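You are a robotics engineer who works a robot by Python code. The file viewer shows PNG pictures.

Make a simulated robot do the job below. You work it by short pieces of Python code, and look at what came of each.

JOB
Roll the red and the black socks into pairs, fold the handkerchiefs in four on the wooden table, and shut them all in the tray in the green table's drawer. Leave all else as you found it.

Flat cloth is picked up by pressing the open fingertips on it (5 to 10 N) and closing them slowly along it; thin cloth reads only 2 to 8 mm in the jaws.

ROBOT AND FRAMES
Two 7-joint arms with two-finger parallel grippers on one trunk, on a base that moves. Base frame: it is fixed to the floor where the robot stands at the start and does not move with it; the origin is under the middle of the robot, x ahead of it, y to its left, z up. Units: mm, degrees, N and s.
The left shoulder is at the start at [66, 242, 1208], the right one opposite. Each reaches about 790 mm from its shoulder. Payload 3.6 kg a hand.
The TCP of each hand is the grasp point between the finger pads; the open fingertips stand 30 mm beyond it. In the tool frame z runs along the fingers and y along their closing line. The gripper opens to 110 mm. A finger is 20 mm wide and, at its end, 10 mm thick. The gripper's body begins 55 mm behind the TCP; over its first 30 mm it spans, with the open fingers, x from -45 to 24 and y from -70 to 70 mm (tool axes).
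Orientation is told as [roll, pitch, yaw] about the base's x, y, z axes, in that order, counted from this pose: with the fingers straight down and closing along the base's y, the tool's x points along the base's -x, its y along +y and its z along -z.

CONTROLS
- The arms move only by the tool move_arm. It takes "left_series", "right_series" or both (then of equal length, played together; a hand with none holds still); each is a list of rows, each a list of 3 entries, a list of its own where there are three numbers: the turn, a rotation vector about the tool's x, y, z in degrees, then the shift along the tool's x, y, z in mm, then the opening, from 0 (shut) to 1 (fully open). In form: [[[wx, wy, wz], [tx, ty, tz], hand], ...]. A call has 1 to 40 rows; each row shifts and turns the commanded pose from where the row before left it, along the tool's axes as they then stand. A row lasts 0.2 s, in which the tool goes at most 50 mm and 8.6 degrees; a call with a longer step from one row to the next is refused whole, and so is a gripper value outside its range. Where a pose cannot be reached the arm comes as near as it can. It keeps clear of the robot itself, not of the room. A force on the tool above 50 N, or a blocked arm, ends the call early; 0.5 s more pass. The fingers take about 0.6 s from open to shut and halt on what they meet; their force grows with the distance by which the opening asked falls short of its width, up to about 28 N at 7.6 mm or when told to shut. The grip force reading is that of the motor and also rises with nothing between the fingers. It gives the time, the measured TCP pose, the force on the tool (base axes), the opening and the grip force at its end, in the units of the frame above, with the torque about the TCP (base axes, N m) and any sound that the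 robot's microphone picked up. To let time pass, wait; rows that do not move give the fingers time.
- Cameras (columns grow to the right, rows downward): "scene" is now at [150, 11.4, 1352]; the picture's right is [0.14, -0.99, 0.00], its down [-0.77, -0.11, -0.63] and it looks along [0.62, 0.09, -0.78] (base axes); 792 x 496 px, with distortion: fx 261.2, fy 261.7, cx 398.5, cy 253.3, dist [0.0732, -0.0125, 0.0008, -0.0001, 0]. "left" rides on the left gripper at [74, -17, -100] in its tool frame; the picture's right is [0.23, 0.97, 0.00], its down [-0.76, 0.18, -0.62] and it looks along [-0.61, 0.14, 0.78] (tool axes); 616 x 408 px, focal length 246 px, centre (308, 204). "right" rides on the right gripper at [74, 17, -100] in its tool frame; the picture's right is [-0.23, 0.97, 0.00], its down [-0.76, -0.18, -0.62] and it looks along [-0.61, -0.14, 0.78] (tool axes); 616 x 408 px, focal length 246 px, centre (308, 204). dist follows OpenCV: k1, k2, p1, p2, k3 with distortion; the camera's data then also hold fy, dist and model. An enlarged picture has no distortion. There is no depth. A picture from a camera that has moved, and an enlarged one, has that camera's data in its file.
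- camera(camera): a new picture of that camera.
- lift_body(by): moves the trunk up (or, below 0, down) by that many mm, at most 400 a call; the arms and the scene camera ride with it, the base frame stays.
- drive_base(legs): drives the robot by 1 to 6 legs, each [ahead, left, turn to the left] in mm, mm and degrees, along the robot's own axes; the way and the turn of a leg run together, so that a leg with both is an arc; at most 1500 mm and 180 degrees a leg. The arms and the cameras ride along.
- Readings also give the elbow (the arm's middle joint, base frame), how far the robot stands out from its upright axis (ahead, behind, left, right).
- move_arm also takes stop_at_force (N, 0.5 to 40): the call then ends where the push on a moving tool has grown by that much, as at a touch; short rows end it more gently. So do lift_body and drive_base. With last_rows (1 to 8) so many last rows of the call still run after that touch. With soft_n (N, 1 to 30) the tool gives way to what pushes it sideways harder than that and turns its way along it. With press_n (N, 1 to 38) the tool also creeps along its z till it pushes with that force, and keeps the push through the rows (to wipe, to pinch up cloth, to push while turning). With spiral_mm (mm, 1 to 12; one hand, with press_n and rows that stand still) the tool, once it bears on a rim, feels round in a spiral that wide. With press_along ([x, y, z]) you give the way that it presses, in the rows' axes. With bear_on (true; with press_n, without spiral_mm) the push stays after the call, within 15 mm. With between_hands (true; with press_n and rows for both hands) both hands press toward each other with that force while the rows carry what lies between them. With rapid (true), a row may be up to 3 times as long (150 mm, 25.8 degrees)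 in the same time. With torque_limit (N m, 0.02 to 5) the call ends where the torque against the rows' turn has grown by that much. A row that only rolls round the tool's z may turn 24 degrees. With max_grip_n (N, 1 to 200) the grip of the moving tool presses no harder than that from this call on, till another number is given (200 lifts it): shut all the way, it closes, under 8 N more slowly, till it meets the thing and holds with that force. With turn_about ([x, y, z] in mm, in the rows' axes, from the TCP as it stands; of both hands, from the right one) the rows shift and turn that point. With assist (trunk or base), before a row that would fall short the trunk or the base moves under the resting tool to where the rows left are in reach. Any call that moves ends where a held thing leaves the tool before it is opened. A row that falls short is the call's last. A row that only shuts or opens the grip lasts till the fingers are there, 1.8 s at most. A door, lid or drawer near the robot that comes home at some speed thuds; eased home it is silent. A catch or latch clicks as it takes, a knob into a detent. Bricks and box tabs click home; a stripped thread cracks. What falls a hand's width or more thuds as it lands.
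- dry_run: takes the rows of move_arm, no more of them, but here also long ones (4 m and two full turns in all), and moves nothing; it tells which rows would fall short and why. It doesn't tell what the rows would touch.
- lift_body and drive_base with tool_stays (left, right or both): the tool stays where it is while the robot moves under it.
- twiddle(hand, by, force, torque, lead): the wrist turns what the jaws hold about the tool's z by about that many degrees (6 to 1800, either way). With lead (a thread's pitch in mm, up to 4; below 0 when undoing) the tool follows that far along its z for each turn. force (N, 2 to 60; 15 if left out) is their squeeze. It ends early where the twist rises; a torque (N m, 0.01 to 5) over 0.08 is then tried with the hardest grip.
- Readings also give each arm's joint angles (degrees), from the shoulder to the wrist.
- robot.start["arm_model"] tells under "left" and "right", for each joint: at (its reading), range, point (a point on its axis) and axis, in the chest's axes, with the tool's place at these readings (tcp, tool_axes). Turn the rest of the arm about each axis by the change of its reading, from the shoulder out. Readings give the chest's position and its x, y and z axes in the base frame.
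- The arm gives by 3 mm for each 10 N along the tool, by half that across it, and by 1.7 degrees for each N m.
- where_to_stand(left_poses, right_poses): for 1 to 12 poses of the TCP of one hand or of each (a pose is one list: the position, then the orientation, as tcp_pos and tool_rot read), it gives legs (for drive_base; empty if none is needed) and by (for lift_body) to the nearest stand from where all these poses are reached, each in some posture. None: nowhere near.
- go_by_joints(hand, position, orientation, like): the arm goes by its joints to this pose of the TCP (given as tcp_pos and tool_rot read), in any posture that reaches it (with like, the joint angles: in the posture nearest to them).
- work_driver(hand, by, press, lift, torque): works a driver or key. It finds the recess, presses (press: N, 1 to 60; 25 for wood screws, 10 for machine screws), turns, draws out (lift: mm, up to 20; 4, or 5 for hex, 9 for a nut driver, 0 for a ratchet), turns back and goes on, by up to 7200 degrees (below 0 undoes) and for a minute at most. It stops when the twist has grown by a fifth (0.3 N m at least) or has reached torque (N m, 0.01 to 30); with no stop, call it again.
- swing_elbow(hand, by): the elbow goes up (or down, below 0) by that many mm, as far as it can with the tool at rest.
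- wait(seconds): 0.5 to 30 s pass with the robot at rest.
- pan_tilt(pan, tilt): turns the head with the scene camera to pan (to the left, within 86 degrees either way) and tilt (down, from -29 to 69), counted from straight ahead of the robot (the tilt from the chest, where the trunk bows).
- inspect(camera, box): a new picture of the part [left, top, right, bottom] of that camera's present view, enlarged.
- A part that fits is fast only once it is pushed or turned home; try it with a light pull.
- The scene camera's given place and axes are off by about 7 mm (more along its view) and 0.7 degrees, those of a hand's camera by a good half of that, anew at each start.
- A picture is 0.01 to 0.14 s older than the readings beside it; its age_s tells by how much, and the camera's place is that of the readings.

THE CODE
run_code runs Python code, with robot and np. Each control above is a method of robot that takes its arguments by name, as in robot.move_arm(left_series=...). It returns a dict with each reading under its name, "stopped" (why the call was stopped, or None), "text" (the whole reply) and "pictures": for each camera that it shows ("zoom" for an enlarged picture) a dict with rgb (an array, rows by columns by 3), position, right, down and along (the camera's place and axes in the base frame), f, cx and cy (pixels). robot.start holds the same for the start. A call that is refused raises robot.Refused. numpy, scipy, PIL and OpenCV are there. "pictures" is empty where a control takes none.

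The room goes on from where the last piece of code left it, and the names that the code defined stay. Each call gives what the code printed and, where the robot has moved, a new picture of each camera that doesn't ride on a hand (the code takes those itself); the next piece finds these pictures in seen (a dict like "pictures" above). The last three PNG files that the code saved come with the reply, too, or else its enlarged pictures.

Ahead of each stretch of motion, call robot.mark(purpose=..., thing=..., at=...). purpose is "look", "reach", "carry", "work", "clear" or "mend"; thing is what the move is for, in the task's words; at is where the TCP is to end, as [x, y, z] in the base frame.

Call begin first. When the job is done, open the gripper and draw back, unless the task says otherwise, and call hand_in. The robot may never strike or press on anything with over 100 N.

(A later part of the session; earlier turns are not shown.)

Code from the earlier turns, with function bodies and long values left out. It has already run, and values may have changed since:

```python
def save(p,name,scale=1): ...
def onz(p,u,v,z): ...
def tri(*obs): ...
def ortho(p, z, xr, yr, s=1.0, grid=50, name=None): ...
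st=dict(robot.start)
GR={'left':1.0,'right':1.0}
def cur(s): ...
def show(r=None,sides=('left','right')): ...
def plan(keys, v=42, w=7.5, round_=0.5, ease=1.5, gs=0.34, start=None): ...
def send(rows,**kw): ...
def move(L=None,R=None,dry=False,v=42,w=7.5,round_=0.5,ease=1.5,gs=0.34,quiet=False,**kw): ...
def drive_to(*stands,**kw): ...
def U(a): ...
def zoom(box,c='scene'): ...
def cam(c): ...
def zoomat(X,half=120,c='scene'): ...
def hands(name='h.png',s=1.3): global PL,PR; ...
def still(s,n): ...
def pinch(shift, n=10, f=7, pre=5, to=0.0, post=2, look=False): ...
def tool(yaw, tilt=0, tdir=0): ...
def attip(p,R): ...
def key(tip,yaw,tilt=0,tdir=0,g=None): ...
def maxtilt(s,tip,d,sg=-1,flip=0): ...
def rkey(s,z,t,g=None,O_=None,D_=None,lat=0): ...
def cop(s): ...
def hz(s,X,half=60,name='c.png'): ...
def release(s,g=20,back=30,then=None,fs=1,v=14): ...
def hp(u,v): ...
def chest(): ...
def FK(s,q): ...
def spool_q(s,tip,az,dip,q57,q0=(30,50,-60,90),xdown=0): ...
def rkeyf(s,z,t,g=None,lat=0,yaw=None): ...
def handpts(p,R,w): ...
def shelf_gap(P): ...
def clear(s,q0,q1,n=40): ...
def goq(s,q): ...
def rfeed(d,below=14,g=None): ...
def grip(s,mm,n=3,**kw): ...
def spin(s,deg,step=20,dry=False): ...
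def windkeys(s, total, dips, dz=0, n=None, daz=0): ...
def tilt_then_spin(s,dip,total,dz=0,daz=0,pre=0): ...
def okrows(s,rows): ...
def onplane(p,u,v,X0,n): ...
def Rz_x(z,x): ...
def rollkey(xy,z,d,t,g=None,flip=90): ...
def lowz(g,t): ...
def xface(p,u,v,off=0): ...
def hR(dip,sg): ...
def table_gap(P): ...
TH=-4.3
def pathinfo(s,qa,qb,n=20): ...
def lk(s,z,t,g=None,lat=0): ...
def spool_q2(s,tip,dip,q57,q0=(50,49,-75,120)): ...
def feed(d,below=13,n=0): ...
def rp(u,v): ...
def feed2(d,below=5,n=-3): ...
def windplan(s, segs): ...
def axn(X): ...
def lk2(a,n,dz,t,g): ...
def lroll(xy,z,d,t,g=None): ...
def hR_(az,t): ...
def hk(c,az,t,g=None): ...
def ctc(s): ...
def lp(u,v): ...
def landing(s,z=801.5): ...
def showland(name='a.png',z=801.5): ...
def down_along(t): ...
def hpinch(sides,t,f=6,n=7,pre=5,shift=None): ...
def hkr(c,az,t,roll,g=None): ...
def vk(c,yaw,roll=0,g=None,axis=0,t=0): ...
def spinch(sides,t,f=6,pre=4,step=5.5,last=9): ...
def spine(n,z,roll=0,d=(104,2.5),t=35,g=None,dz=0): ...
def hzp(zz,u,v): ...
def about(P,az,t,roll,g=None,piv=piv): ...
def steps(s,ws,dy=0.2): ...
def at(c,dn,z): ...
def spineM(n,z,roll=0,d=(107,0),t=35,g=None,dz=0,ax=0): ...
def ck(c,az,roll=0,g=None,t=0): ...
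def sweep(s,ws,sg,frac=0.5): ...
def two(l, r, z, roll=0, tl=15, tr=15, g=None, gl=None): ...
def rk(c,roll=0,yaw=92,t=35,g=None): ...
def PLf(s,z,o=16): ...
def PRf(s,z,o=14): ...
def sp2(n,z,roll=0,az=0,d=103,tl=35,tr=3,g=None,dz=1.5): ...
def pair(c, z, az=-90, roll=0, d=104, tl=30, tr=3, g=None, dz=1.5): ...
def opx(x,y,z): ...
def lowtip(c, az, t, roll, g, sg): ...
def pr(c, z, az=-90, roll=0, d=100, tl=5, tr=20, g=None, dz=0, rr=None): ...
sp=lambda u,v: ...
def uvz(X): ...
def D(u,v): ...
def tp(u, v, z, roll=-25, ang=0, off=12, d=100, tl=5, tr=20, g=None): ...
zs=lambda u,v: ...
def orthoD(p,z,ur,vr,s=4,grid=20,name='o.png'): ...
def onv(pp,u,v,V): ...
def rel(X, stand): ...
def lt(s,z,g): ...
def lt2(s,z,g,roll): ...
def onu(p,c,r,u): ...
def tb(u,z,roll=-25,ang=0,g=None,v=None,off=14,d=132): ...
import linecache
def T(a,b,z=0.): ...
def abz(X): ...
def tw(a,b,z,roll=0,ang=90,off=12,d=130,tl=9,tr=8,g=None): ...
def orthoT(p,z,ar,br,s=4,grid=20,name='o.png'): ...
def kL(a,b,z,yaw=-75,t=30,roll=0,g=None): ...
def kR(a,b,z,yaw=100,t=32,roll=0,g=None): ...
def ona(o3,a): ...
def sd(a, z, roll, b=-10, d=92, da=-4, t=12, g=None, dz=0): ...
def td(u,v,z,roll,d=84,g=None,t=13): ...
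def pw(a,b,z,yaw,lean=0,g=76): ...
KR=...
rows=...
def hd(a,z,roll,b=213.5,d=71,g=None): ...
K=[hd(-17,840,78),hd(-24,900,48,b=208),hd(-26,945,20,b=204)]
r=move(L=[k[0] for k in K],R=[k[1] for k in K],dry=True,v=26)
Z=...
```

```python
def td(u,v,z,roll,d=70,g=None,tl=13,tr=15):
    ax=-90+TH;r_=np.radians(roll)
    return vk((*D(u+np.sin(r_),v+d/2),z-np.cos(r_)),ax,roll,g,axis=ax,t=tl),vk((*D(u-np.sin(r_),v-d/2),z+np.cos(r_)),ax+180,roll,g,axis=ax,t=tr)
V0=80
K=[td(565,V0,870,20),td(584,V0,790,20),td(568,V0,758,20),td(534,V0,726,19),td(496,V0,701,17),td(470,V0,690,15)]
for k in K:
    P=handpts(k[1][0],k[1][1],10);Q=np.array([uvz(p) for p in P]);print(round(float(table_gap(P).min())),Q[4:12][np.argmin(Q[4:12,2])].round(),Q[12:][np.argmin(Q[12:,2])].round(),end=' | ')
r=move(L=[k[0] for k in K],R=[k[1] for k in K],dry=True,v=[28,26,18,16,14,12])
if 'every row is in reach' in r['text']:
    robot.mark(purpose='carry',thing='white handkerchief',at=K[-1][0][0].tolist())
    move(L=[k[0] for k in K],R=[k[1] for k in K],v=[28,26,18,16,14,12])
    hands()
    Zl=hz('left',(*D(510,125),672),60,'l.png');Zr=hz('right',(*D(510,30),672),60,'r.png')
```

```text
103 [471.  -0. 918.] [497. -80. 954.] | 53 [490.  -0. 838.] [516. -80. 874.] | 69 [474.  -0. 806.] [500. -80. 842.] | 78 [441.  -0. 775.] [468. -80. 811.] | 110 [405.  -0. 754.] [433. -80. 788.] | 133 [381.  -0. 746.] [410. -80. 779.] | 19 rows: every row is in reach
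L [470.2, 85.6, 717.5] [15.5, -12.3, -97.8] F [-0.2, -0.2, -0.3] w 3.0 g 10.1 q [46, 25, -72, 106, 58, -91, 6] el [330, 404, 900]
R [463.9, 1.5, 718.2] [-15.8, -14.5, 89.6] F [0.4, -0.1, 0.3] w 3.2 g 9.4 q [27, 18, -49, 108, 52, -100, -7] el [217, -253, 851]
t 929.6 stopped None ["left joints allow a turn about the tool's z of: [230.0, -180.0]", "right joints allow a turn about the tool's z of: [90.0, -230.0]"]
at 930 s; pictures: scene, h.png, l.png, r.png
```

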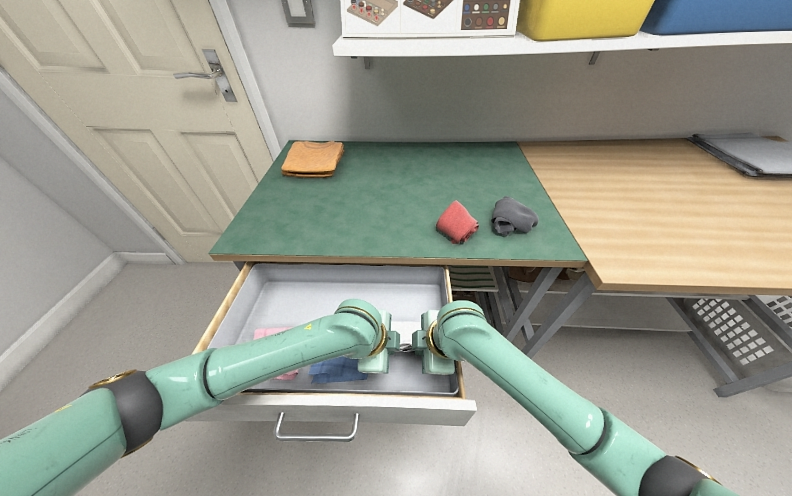

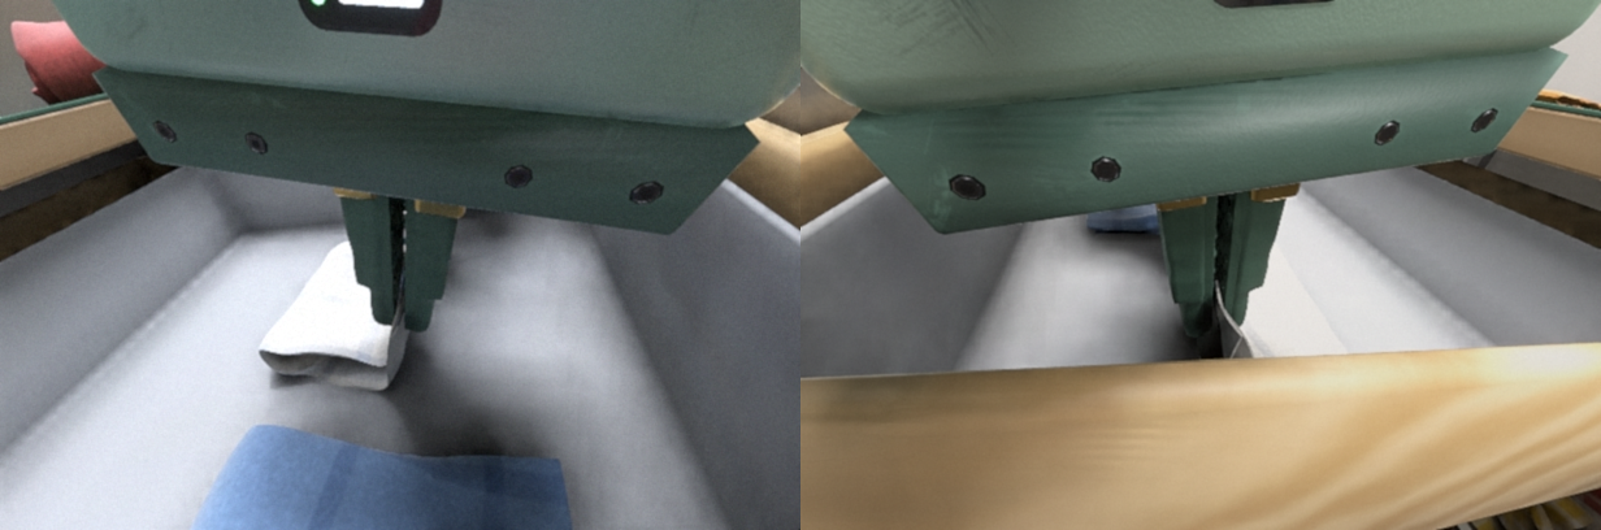

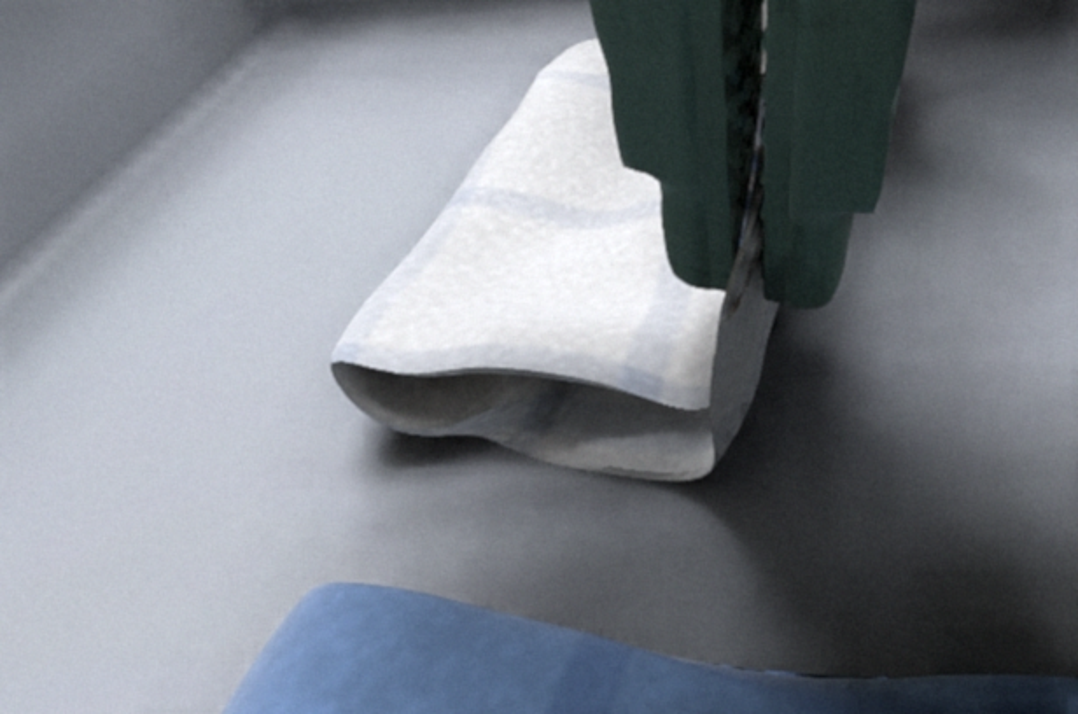

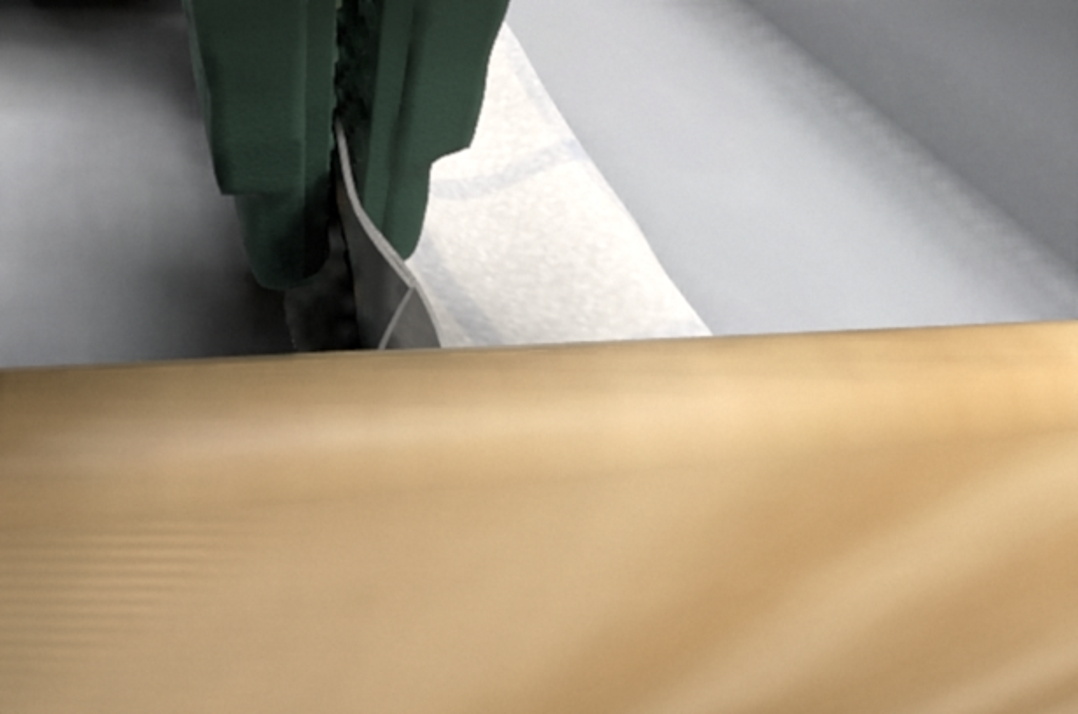

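```python
K=[td(459,V0,694,9,g=20),td(446,V0,697,3,g=44),td(442,V0,712,2,g=46),td(450,V0+4,762,0,d=86,g=46)]
r=move(L=[k[0] for k in K],R=[k[1] for k in K],dry=True,v=[8,8,10,20],gs=0.08)
if 'every row is in reach' in r['text']:
    robot.mark(purpose='clear',thing='white handkerchief',at=K[-1][0][0].tolist())
    move(L=[k[0] for k in K],R=[k[1] for k in K],v=[8,8,10,20],gs=0.08,round_=0.3)
    hands()
    Zl=hz('left',(*D(490,90),668),75,'l.png');Zr=hz('right',(*D(490,60),668),75,'r.png')
```

```text
11 rows: every row is in reach
L [459.5, 101.0, 790.3] [0.0, -13.3, -94.1] F [-0.2, -0.2, -0.7] w 47.0 g 0.0 q [56, 27, -69, 111, 90, -106, 15] el [368, 416, 941]
R [451.4, -0.5, 792.2] [0.3, -15.2, 85.5] F [0.3, 0.1, 0.2] w 44.5 g 0.0 q [38, 17, -45, 112, 89, -129, 16] el [268, -252, 873]
t 932.3 stopped None ["left joints allow a turn about the tool's z of: [180.0, -150.0]", "right joints allow a turn about the tool's z of: [150.0, -180.0]"]
at 932 s; pictures: scene, h.png, l.png, r.png
```

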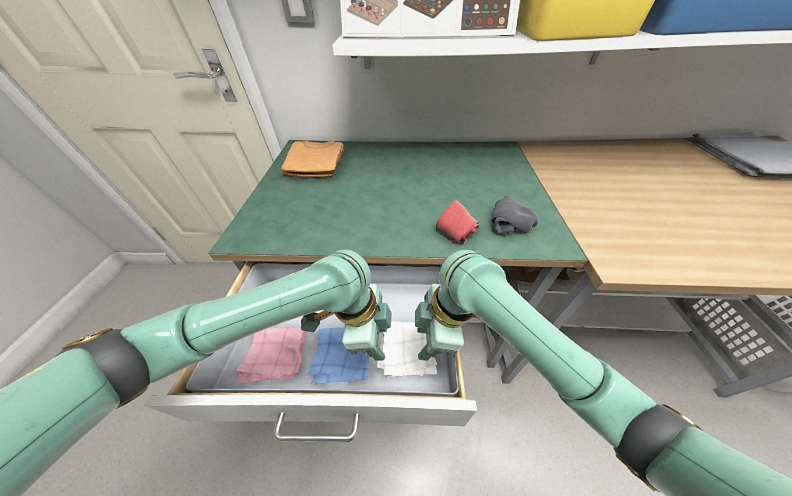

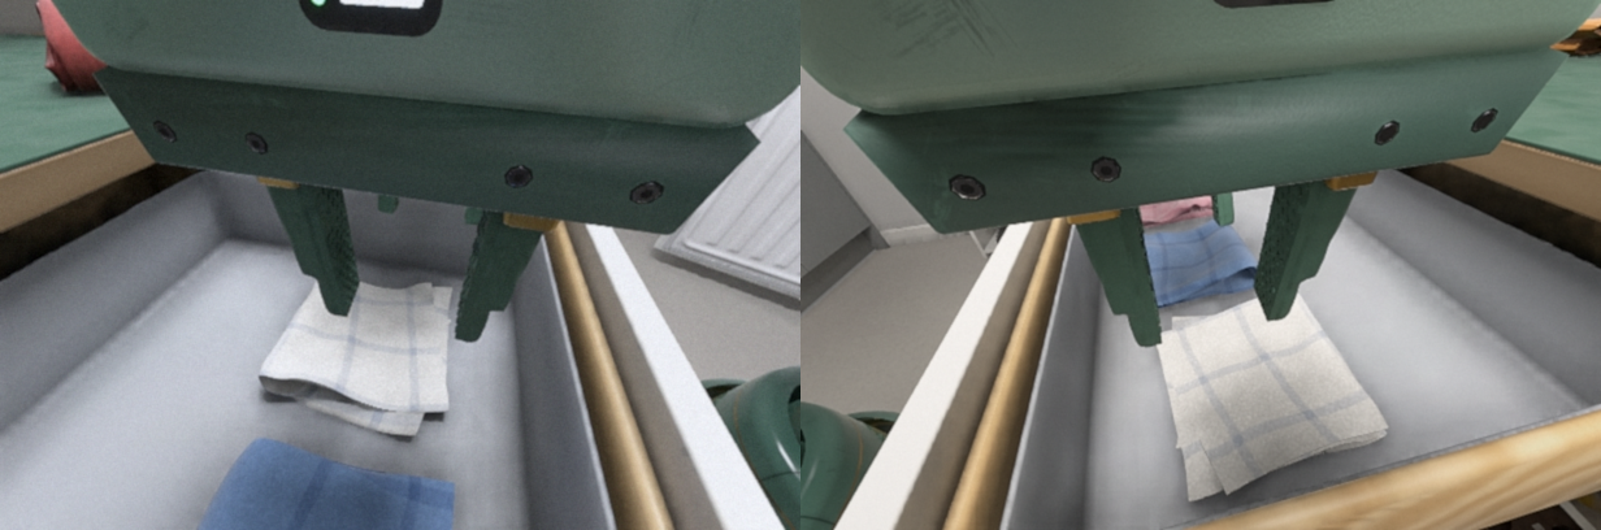

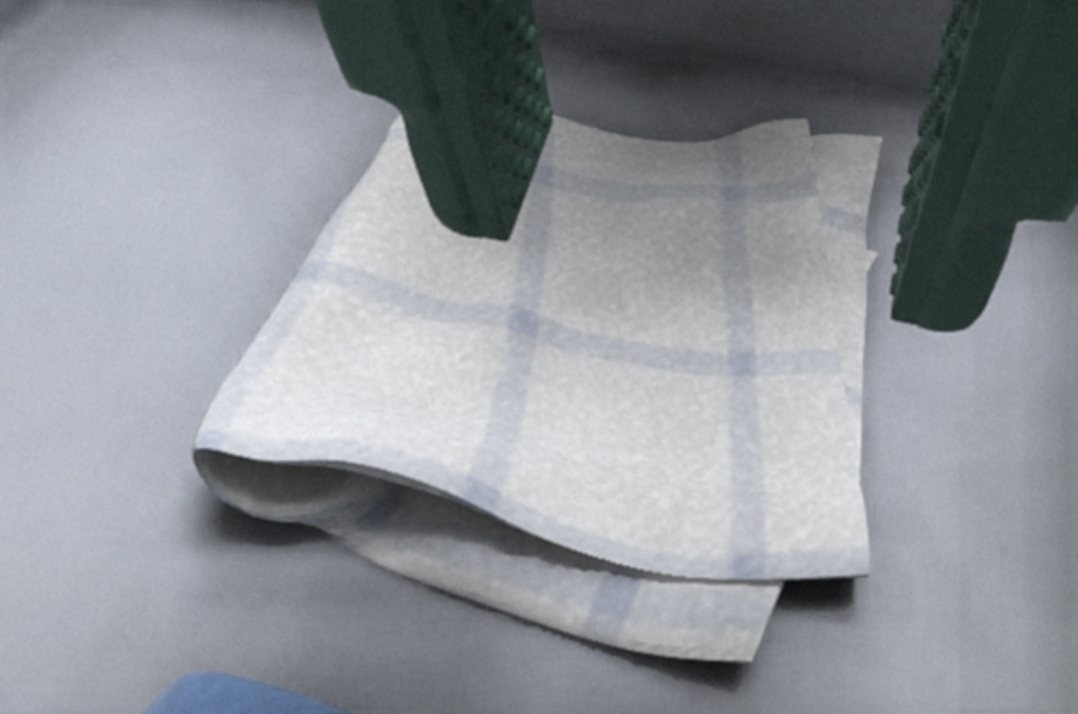

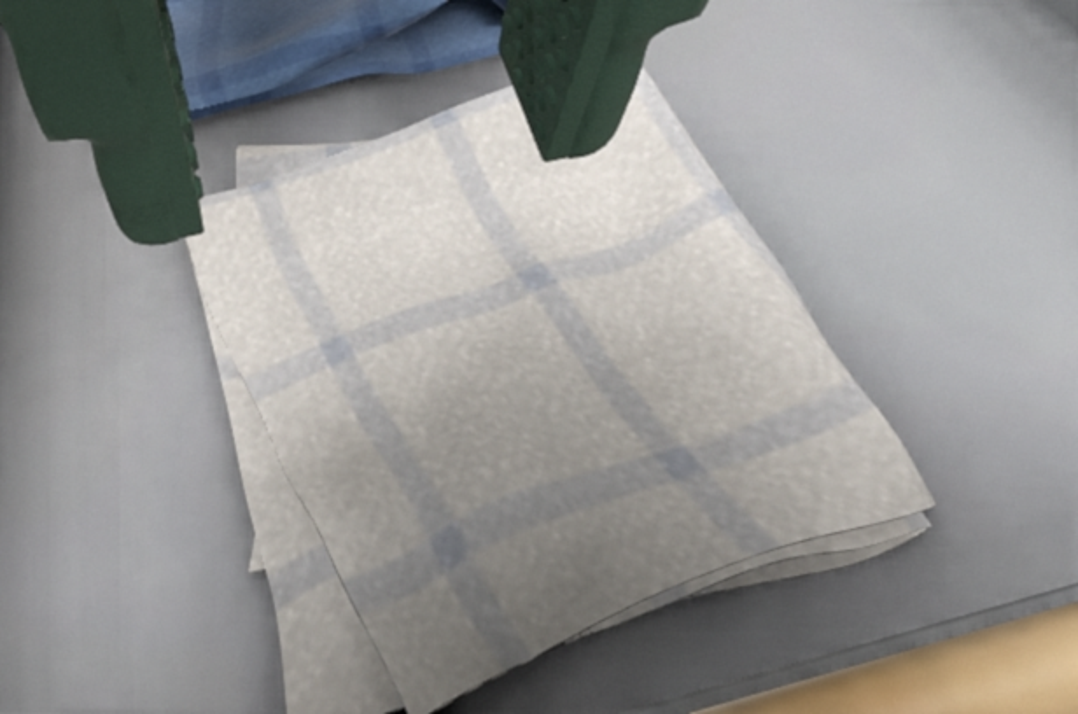

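```python
Z=zoomat((760,-95,825),75);save(Z,'a.png',1.3)
Z2=zoomat((780,-268,825),85);save(Z2,'b.png',1.3)
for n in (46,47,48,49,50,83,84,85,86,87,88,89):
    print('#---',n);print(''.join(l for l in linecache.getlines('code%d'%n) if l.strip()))
```

```text
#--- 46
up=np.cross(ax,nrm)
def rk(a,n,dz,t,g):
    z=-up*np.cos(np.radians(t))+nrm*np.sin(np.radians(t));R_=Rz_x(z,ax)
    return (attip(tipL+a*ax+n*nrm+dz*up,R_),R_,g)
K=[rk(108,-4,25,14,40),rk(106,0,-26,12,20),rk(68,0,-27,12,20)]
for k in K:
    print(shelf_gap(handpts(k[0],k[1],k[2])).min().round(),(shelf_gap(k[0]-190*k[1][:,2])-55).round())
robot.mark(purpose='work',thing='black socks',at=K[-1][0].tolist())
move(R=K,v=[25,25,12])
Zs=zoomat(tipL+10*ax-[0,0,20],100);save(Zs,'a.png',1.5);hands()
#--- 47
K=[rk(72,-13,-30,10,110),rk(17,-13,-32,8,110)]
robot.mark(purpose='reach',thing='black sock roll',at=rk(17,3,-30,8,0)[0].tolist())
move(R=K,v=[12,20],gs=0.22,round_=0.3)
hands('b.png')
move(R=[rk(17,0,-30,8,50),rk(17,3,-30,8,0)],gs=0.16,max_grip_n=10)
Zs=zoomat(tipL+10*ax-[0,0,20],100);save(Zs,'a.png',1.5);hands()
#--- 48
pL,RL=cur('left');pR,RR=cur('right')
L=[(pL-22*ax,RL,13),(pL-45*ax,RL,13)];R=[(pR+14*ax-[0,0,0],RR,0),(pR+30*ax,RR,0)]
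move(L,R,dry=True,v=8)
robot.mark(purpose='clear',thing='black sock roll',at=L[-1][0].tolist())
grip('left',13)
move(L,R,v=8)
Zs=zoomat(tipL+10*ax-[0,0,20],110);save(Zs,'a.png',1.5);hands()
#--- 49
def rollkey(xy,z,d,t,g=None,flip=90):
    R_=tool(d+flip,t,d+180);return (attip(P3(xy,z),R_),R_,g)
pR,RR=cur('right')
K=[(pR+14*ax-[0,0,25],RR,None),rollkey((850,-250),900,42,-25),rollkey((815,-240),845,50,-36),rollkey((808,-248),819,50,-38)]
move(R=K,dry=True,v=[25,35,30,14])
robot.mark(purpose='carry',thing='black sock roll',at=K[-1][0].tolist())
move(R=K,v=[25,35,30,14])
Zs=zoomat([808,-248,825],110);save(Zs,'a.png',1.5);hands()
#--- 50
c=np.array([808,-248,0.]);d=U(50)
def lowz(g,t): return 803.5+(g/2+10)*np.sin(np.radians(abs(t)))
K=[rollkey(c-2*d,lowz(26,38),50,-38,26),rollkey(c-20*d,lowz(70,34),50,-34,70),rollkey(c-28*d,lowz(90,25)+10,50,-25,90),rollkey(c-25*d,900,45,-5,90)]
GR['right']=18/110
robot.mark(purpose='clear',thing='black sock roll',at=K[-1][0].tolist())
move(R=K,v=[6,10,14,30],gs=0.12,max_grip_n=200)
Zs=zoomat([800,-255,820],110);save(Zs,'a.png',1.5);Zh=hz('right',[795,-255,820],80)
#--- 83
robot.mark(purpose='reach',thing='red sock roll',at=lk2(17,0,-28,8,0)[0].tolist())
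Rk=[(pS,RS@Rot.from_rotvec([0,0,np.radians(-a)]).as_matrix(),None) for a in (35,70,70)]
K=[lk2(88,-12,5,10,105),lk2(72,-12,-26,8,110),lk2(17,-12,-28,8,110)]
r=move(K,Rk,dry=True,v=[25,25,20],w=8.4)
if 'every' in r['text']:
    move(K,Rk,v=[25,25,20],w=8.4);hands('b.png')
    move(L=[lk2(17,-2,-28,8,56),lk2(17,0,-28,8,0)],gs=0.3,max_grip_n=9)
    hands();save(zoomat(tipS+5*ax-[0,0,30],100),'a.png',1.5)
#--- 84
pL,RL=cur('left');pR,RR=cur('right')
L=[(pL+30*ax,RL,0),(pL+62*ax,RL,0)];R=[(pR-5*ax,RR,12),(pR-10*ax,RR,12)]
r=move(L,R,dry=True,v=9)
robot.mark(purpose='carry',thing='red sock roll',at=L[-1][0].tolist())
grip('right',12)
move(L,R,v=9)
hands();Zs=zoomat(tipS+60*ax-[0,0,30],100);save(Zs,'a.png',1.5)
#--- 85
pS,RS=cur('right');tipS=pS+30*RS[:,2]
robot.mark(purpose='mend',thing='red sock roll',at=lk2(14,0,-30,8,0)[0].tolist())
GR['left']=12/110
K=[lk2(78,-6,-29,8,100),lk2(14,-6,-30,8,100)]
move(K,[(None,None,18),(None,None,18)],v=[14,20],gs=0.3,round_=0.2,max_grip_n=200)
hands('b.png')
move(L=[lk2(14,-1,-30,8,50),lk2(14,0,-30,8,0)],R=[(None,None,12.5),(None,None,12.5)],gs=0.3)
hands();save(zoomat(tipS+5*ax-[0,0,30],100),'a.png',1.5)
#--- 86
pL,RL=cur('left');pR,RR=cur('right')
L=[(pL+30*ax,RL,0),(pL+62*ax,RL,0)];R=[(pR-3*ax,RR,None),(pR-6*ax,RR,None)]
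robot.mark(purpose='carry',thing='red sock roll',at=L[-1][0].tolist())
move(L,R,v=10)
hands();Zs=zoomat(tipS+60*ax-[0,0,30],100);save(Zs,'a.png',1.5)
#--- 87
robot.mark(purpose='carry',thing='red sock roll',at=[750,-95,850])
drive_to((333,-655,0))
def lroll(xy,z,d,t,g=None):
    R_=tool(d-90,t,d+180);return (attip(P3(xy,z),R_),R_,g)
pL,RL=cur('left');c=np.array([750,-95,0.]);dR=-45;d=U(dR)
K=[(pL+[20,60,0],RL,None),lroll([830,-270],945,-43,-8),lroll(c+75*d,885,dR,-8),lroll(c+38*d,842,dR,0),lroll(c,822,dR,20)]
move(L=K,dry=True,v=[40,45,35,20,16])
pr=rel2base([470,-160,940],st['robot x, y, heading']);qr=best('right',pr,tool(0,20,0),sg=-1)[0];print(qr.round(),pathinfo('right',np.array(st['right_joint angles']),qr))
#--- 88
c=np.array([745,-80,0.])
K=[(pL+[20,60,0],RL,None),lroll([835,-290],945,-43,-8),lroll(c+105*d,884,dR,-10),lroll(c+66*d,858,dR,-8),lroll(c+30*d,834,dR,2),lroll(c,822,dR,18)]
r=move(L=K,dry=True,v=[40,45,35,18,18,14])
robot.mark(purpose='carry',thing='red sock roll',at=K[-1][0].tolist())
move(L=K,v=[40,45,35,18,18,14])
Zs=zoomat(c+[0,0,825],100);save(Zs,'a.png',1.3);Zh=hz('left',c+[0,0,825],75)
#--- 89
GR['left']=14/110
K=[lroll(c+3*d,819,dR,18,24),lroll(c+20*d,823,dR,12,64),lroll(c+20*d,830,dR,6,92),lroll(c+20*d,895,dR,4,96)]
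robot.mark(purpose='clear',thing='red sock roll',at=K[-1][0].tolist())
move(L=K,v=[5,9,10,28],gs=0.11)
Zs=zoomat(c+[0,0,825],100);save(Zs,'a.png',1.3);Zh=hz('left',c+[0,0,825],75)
at 932 s; pictures: a.png, b.png
```

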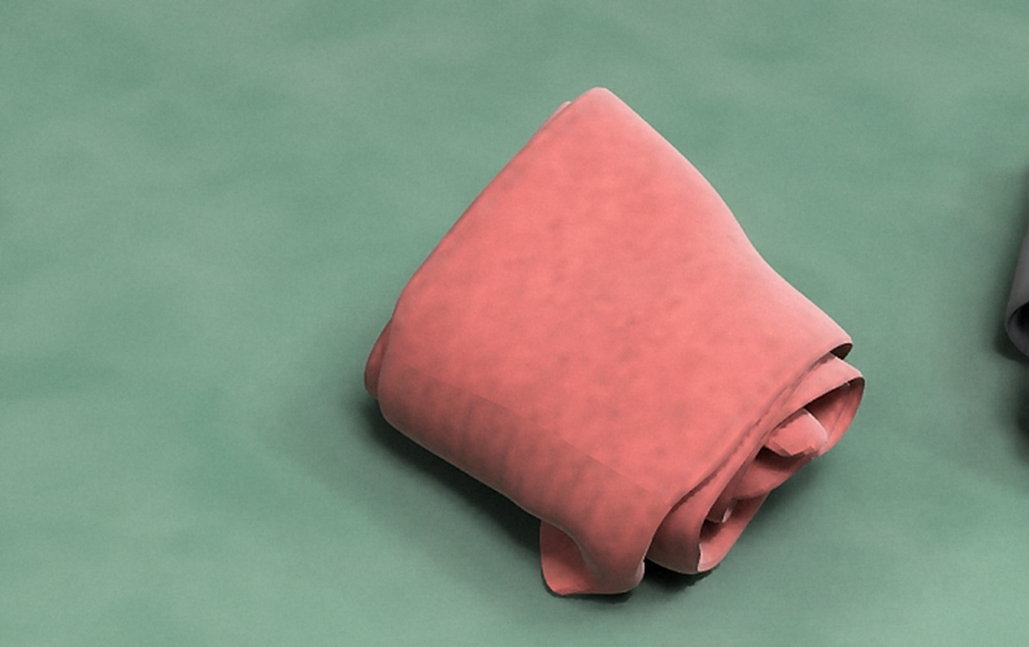

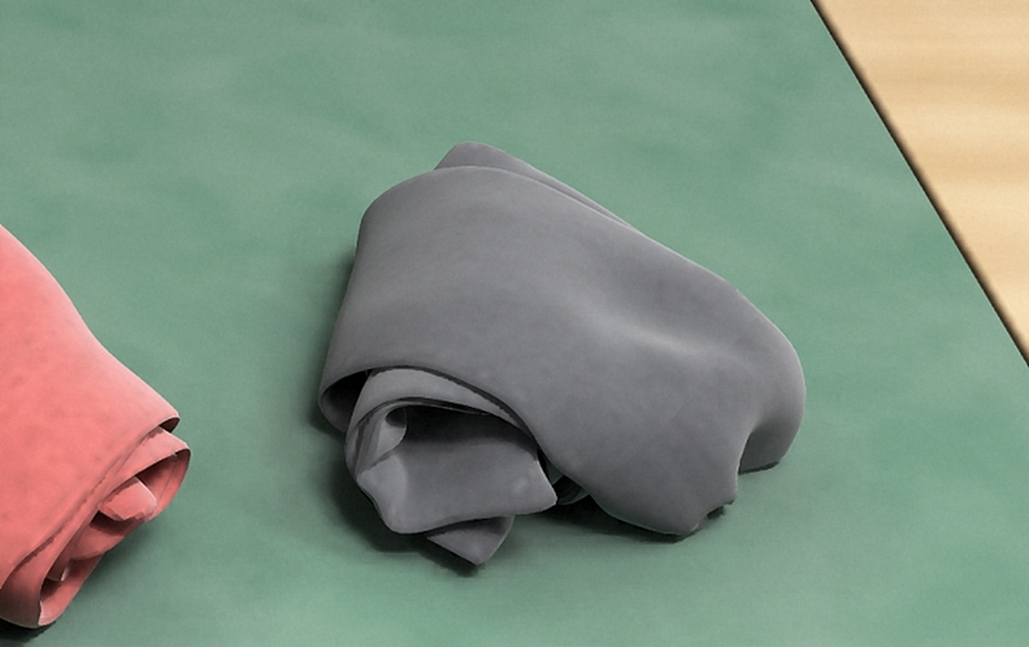

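```python
for nm,px,z_ in (('A far top',(600,90),845),('B left',(372,380),820),('C right',(860,385),825),('D near',(640,575),806),('cuff',(545,585),803),('top mid',(600,300),848)):
    print(nm,onz(Z,px[0]/1.3,px[1]/1.3,z_))
ortho(Z,825,(670,850),(-190,-10),s=4,grid=20,name='o.png')
cR=np.array([757,-97.]);YR=45
KR=[vk((*D(470,35),840),70,0,70,t=15),vk((610,-70,885),55,0,100,t=18),vk((cR[0]-18,cR[1]-18,878),YR,0,108,t=22)]
KL=[vk((*D(455,150),830),-90,0,46,t=13),vk((*D(450,250),880),-80,0,46,t=14),vk((*D(450,300),900),-70,0,46,t=15)]
r=move(L=KL,R=KR+[],dry=True)
r2=move(R=KR+[vk((cR[0],cR[1],808),YR,0,108,t=22)],dry=True)
```

```text
A far top [ 820.8 -123.2  845. ]
B left [748.2 -59.9 820. ]
C right [ 734.6 -168.1  825. ]
D near [ 696.  -113.1  806. ]
cuff [697.1 -92.5 803. ]
top mid [ 740.2 -106.5  848. ]
11 rows: every row is in reach
13 rows: every row is in reach
at 932 s; pictures: scene, o.png
```

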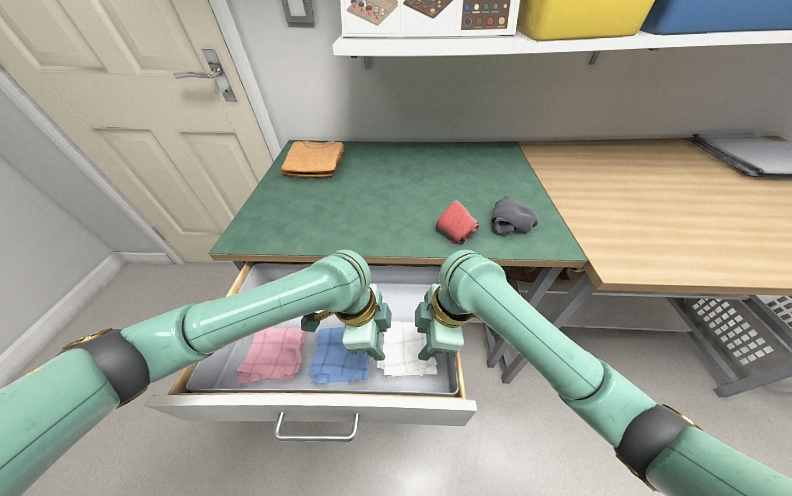

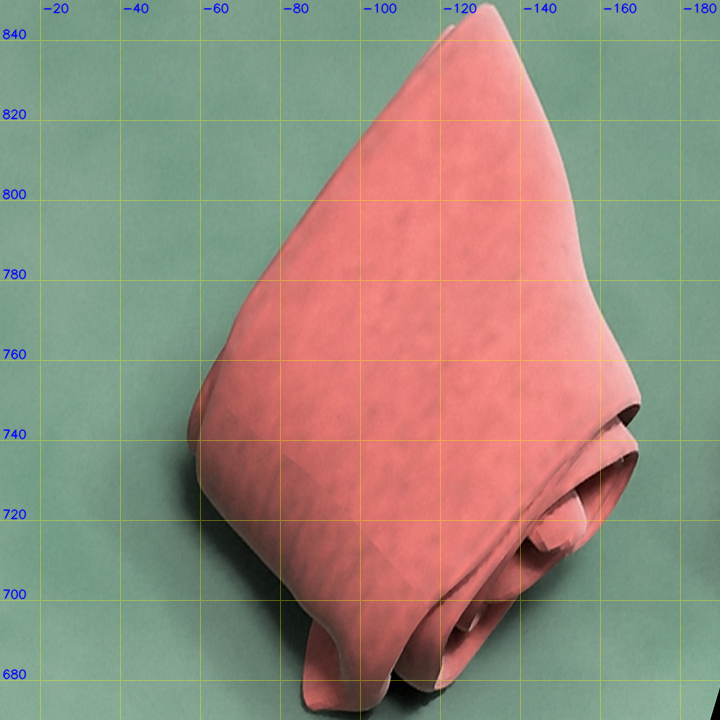

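```python
cR=np.array([748,-112.]);YR=40
KR=[vk((*D(470,35),840),70,0,70,t=15),vk((610,-90,885),52,0,100,t=17),vk((*(cR-22*U(YR)[:2]),872),YR,0,110,t=20)]
r=move(L=KL,R=KR,dry=True)
if 'every row is in reach' in r['text']:
    robot.mark(purpose='reach',thing='red sock roll',at=vk((*cR,808),YR,0,t=20)[0].tolist())
    move(L=KL,R=KR)
    Zr=hz('right',(*cR,825),85,'r.png');hands()
    Zt=zoomat((*D(500,235),670),200);orthoD(Zt,665,(340,700),(-50,520),s=2,grid=50,name='o2.png')
```

```text
11 rows: every row is in reach
L [468.8, 272.1, 929.2] [-0.1, -14.7, -70.0] F [0.0, -0.1, -0.6] w 47.0 g 0.0 q [67, 62, -56, 130, 115, -106, 30] el [312, 564, 1057]
R [724.3, -130.6, 901.6] [-0.1, -19.7, 40.4] F [-0.2, 0.1, 0.6] w 108.5 g 0.0 q [72, 10, -29, 55, 76, -111, 12] el [400, -229, 1011]
t 934.9 stopped None ["left joints allow a turn about the tool's z of: [230.0, -140.0]", "right joints allow a turn about the tool's z of: [190.0, -180.0]"]
at 935 s; pictures: scene, r.png, h.png, o2.png
```

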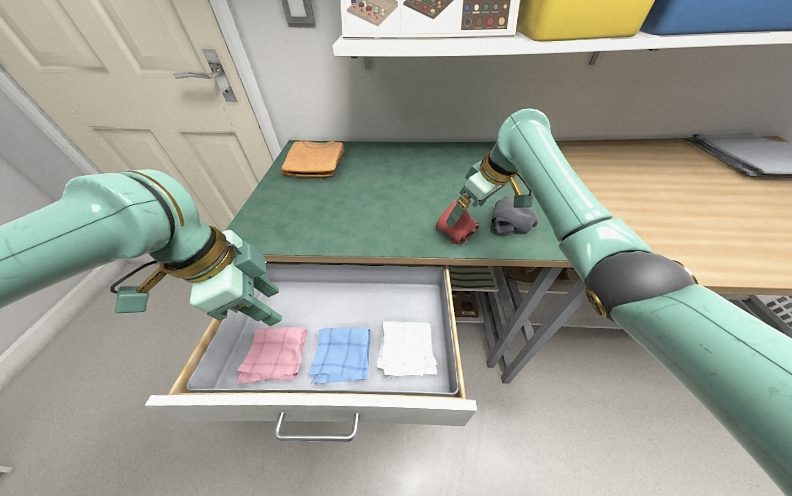

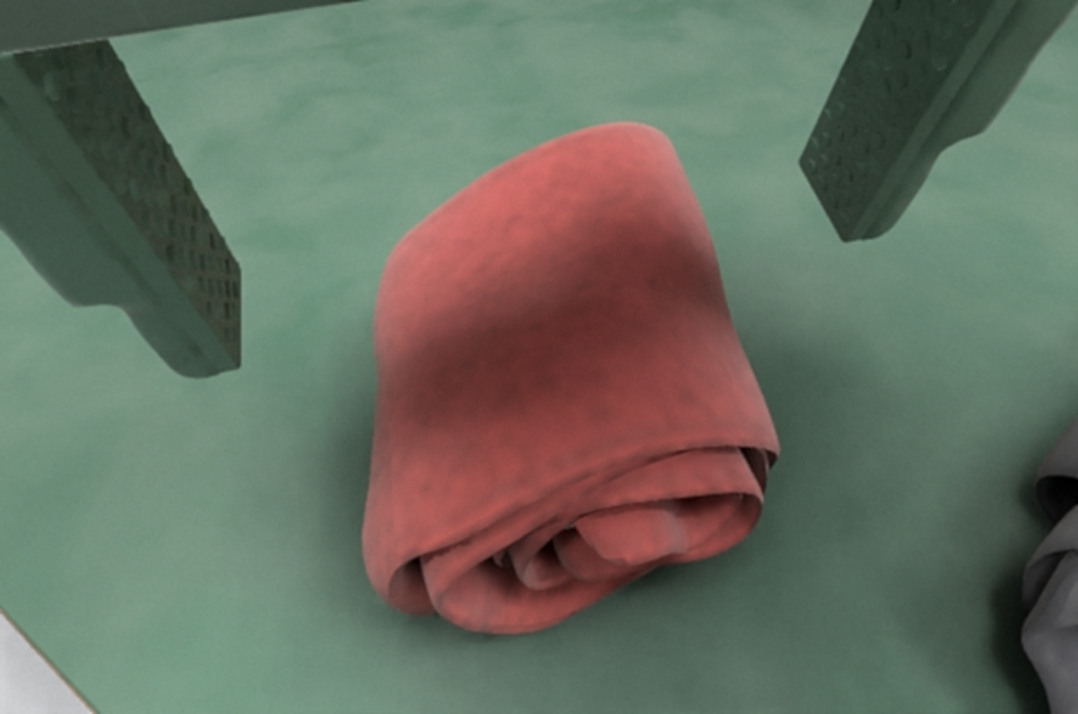

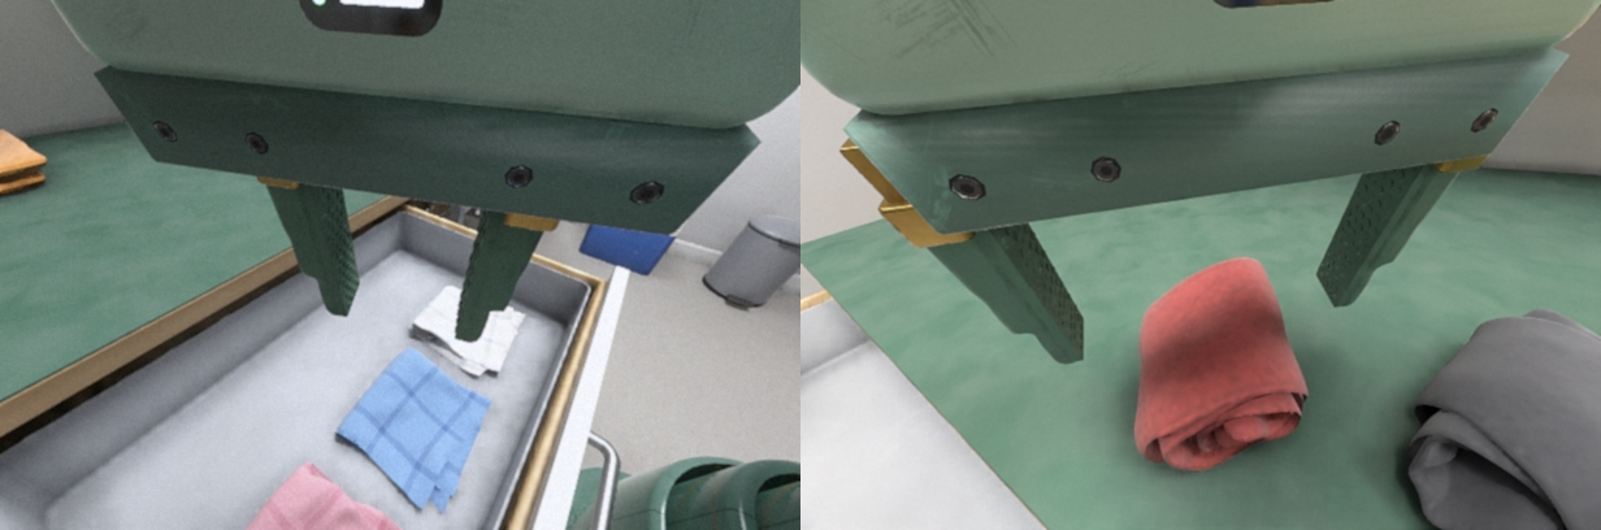

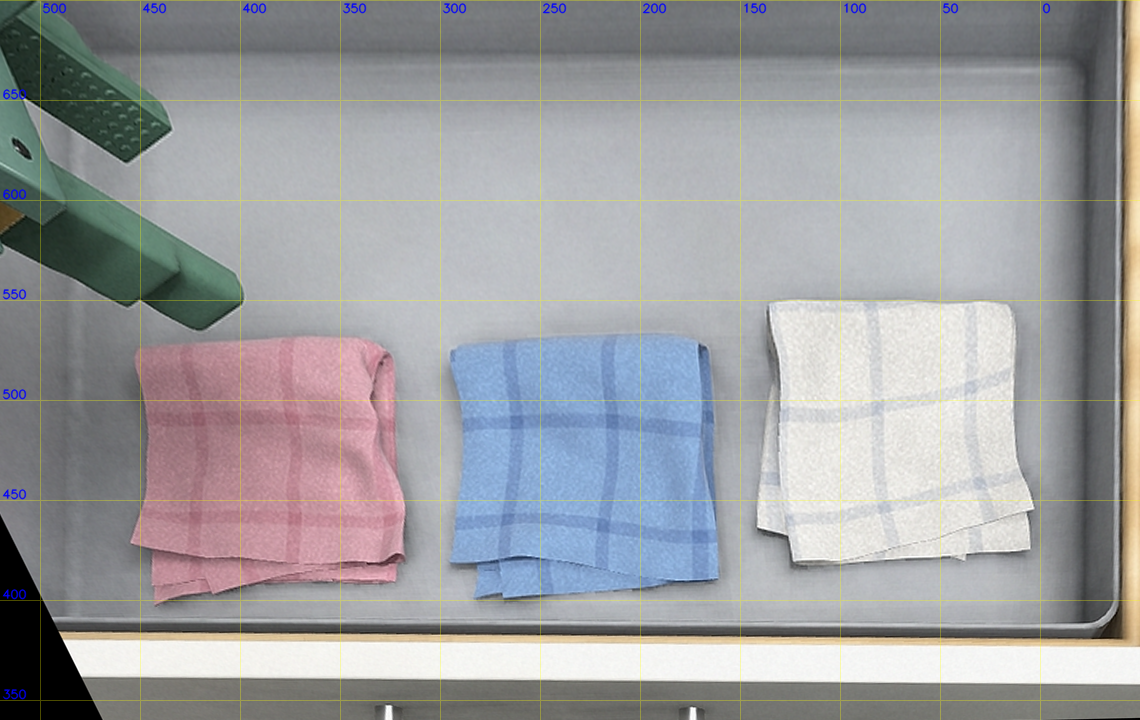

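```python
for nm,h_,s_ in (('A',(645,126),(600,88)),('C',(779,455),(852,348)),('C2',(762,497),(864,381)),('core',(683,552),(822,450)),('tailgap',(420,557),(645,560))):
    X,e=tri(hzp(Zr,*h_),(Z,s_[0]/1.3,s_[1]/1.3));q=X[:2]-cR;print(nm,X,e,'axis',round(q@U(YR)[:2]),'d',round(q@U(YR-90)[:2]))
for nm,px,z_ in (('left side near',(363,540),818),('left side far',(378,300),820),('right side mid',(725,310),830),('near bottom',(500,633),803)):
    X=onz(*hzp(Zr,*px),z_);q=X[:2]-cR;print(nm,X,'axis',round(q@U(YR)[:2]),'d',round(q@U(YR-90)[:2]))
```

```text
A [ 803.6 -117.6  858.5] [0.2, 0.2] axis 39 d 40
C [ 744.3 -168.7  826.9] [0.6, 0.6] axis -39 d 41
C2 [ 733.  -168.1  827.5] [0.1, 0.1] axis -48 d 33
core [ 720.8 -157.1  818.7] [0.3, 0.3] axis -50 d 17
tailgap [ 697.2 -111.4  813.3] [3.2, 3.2] axis -39 d -33
left side near [695.9 -98.9 818. ] axis -31 d -44
left side far [751.2 -60.9 820. ] axis 35 d -37
right side mid [ 775.4 -148.9  830. ] axis -3 d 46
near bottom [ 698.7 -127.6  803. ] axis -48 d -20
at 935 s; pictures: none, as the robot has not moved
```

```python
cg=cR+2*U(YR)[:2]+2*U(YR-90)[:2]
KR=[vk((*(cg-6*U(YR)[:2]),830),YR,0,110,t=20),vk((*cg,807),YR,0,110,t=20)]
r=move(R=KR,dry=True,v=[24,16])
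if 'every row is in reach' in r['text']:
    move(R=KR,v=[24,16],quiet=True)
    move(R=[(None,None,30)],gs=0.13)
    Zr=hz('right',(*cg,835),80,'r.png');Z=zoomat((*cg,835),75);save(Z,'a.png',1.2)
```

```text
5 rows: every row is in reach
R [742.7, -119.0, 835.0] [0.2, -20.1, 39.8] F [0.5, 0.2, 1.8] w 30.0 g 2.9 q [74, 5, -32, 37, 68, -92, -2] el [406, -202, 1016]
t 940.1 stopped None ["right joints allow a turn about the tool's z of: [180.0, -170.0]"]
at 941 s; pictures: scene, r.png, a.png
```

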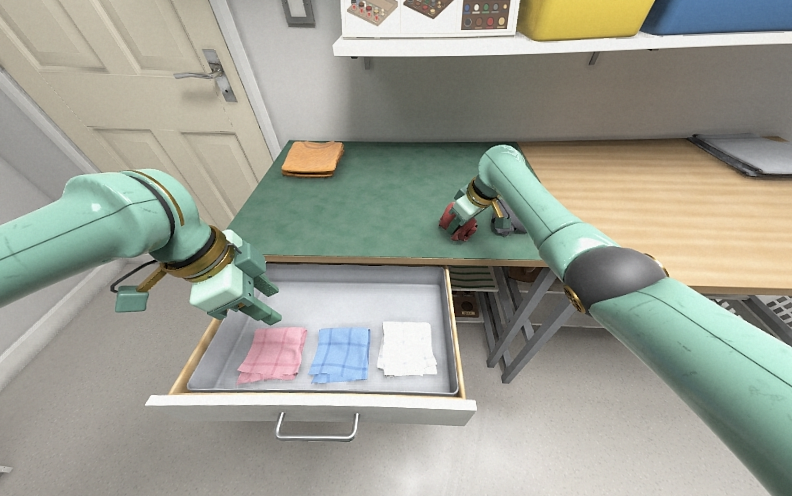

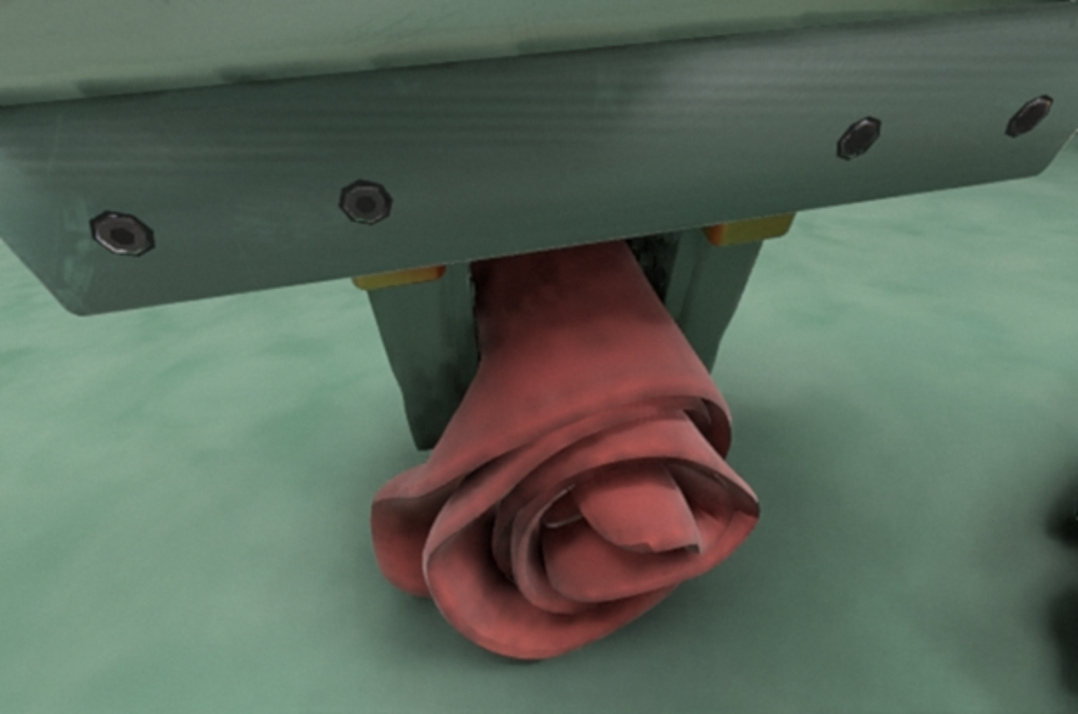

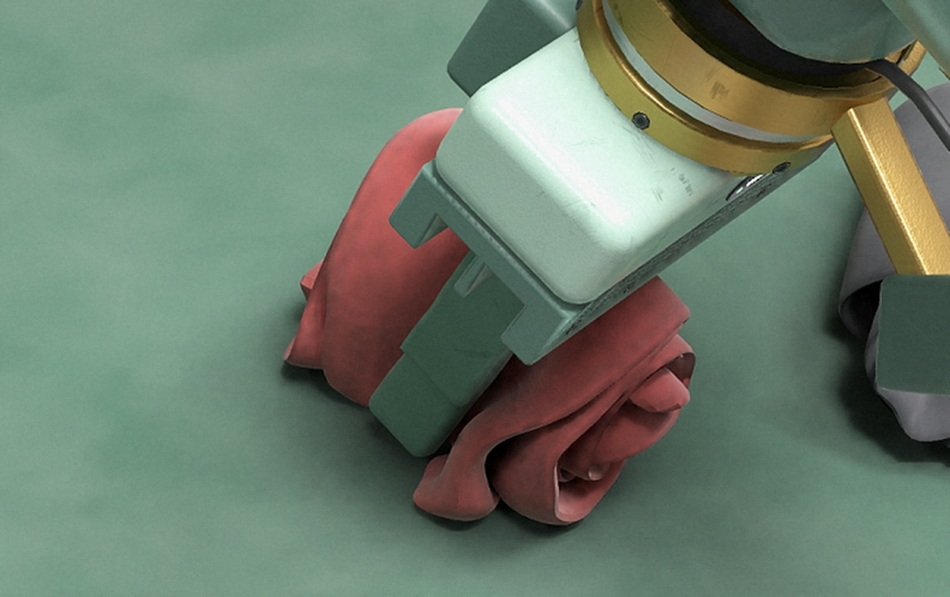

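```python
def rt(u,v,z,roll=0,g=None,t=20): return vk((*D(u,v),z),TH,roll,g,axis=TH,t=t)
K1=[vk((*(cg-3*U(YR)[:2]),835),YR,0,t=20),vk((690,-70,872),28,0,t=20),rt(590,75,850)]
K2=[rt(585,88,760),rt(604,90,705,-6),rt(612,90,676,-10)]
for k in K2:
    P=handpts(k[0],k[1],30);Q=np.array([uvz(p) for p in P]);print(round(float(table_gap(P).min())),Q[:,0].max().round(),Q[:,1].min().round(),Q[12:].round().tolist(),end=' | ')
r=move(R=K1+K2,dry=True,v=26)
if 'every row is in reach' in r['text']:
    robot.mark(purpose='carry',thing='red sock roll',at=K2[-1][0].tolist())
    move(R=K1,v=[12,26,28])
    Zr=hz('right',cur('right')[0]+[0,0,-15],80,'r.png');Z=zoomat(cur('right')[0]+[0,0,-20],80);save(Z,'a.png',1.2)
```

```text
59 598.0 16.0 [[451.0, 53.0, 850.0], [451.0, 123.0, 850.0]] | 36 617.0 26.0 [[470.0, 65.0, 798.0], [470.0, 134.0, 790.0]] | 28 625.0 32.0 [[478.0, 71.0, 770.0], [478.0, 140.0, 758.0]] | 19 rows: every row is in reach
R [583.9, 31.2, 876.3] [-0.1, -20.1, -4.4] F [0.3, 0.2, -0.2] w 29.5 g 0.9 q [50, -6, -39, 92, 64, -144, 99] el [333, -135, 913]
t 943.6 stopped None ["right joints allow a turn about the tool's z of: [60.0, -280.0]"]
at 944 s; pictures: scene, r.png, a.png
```

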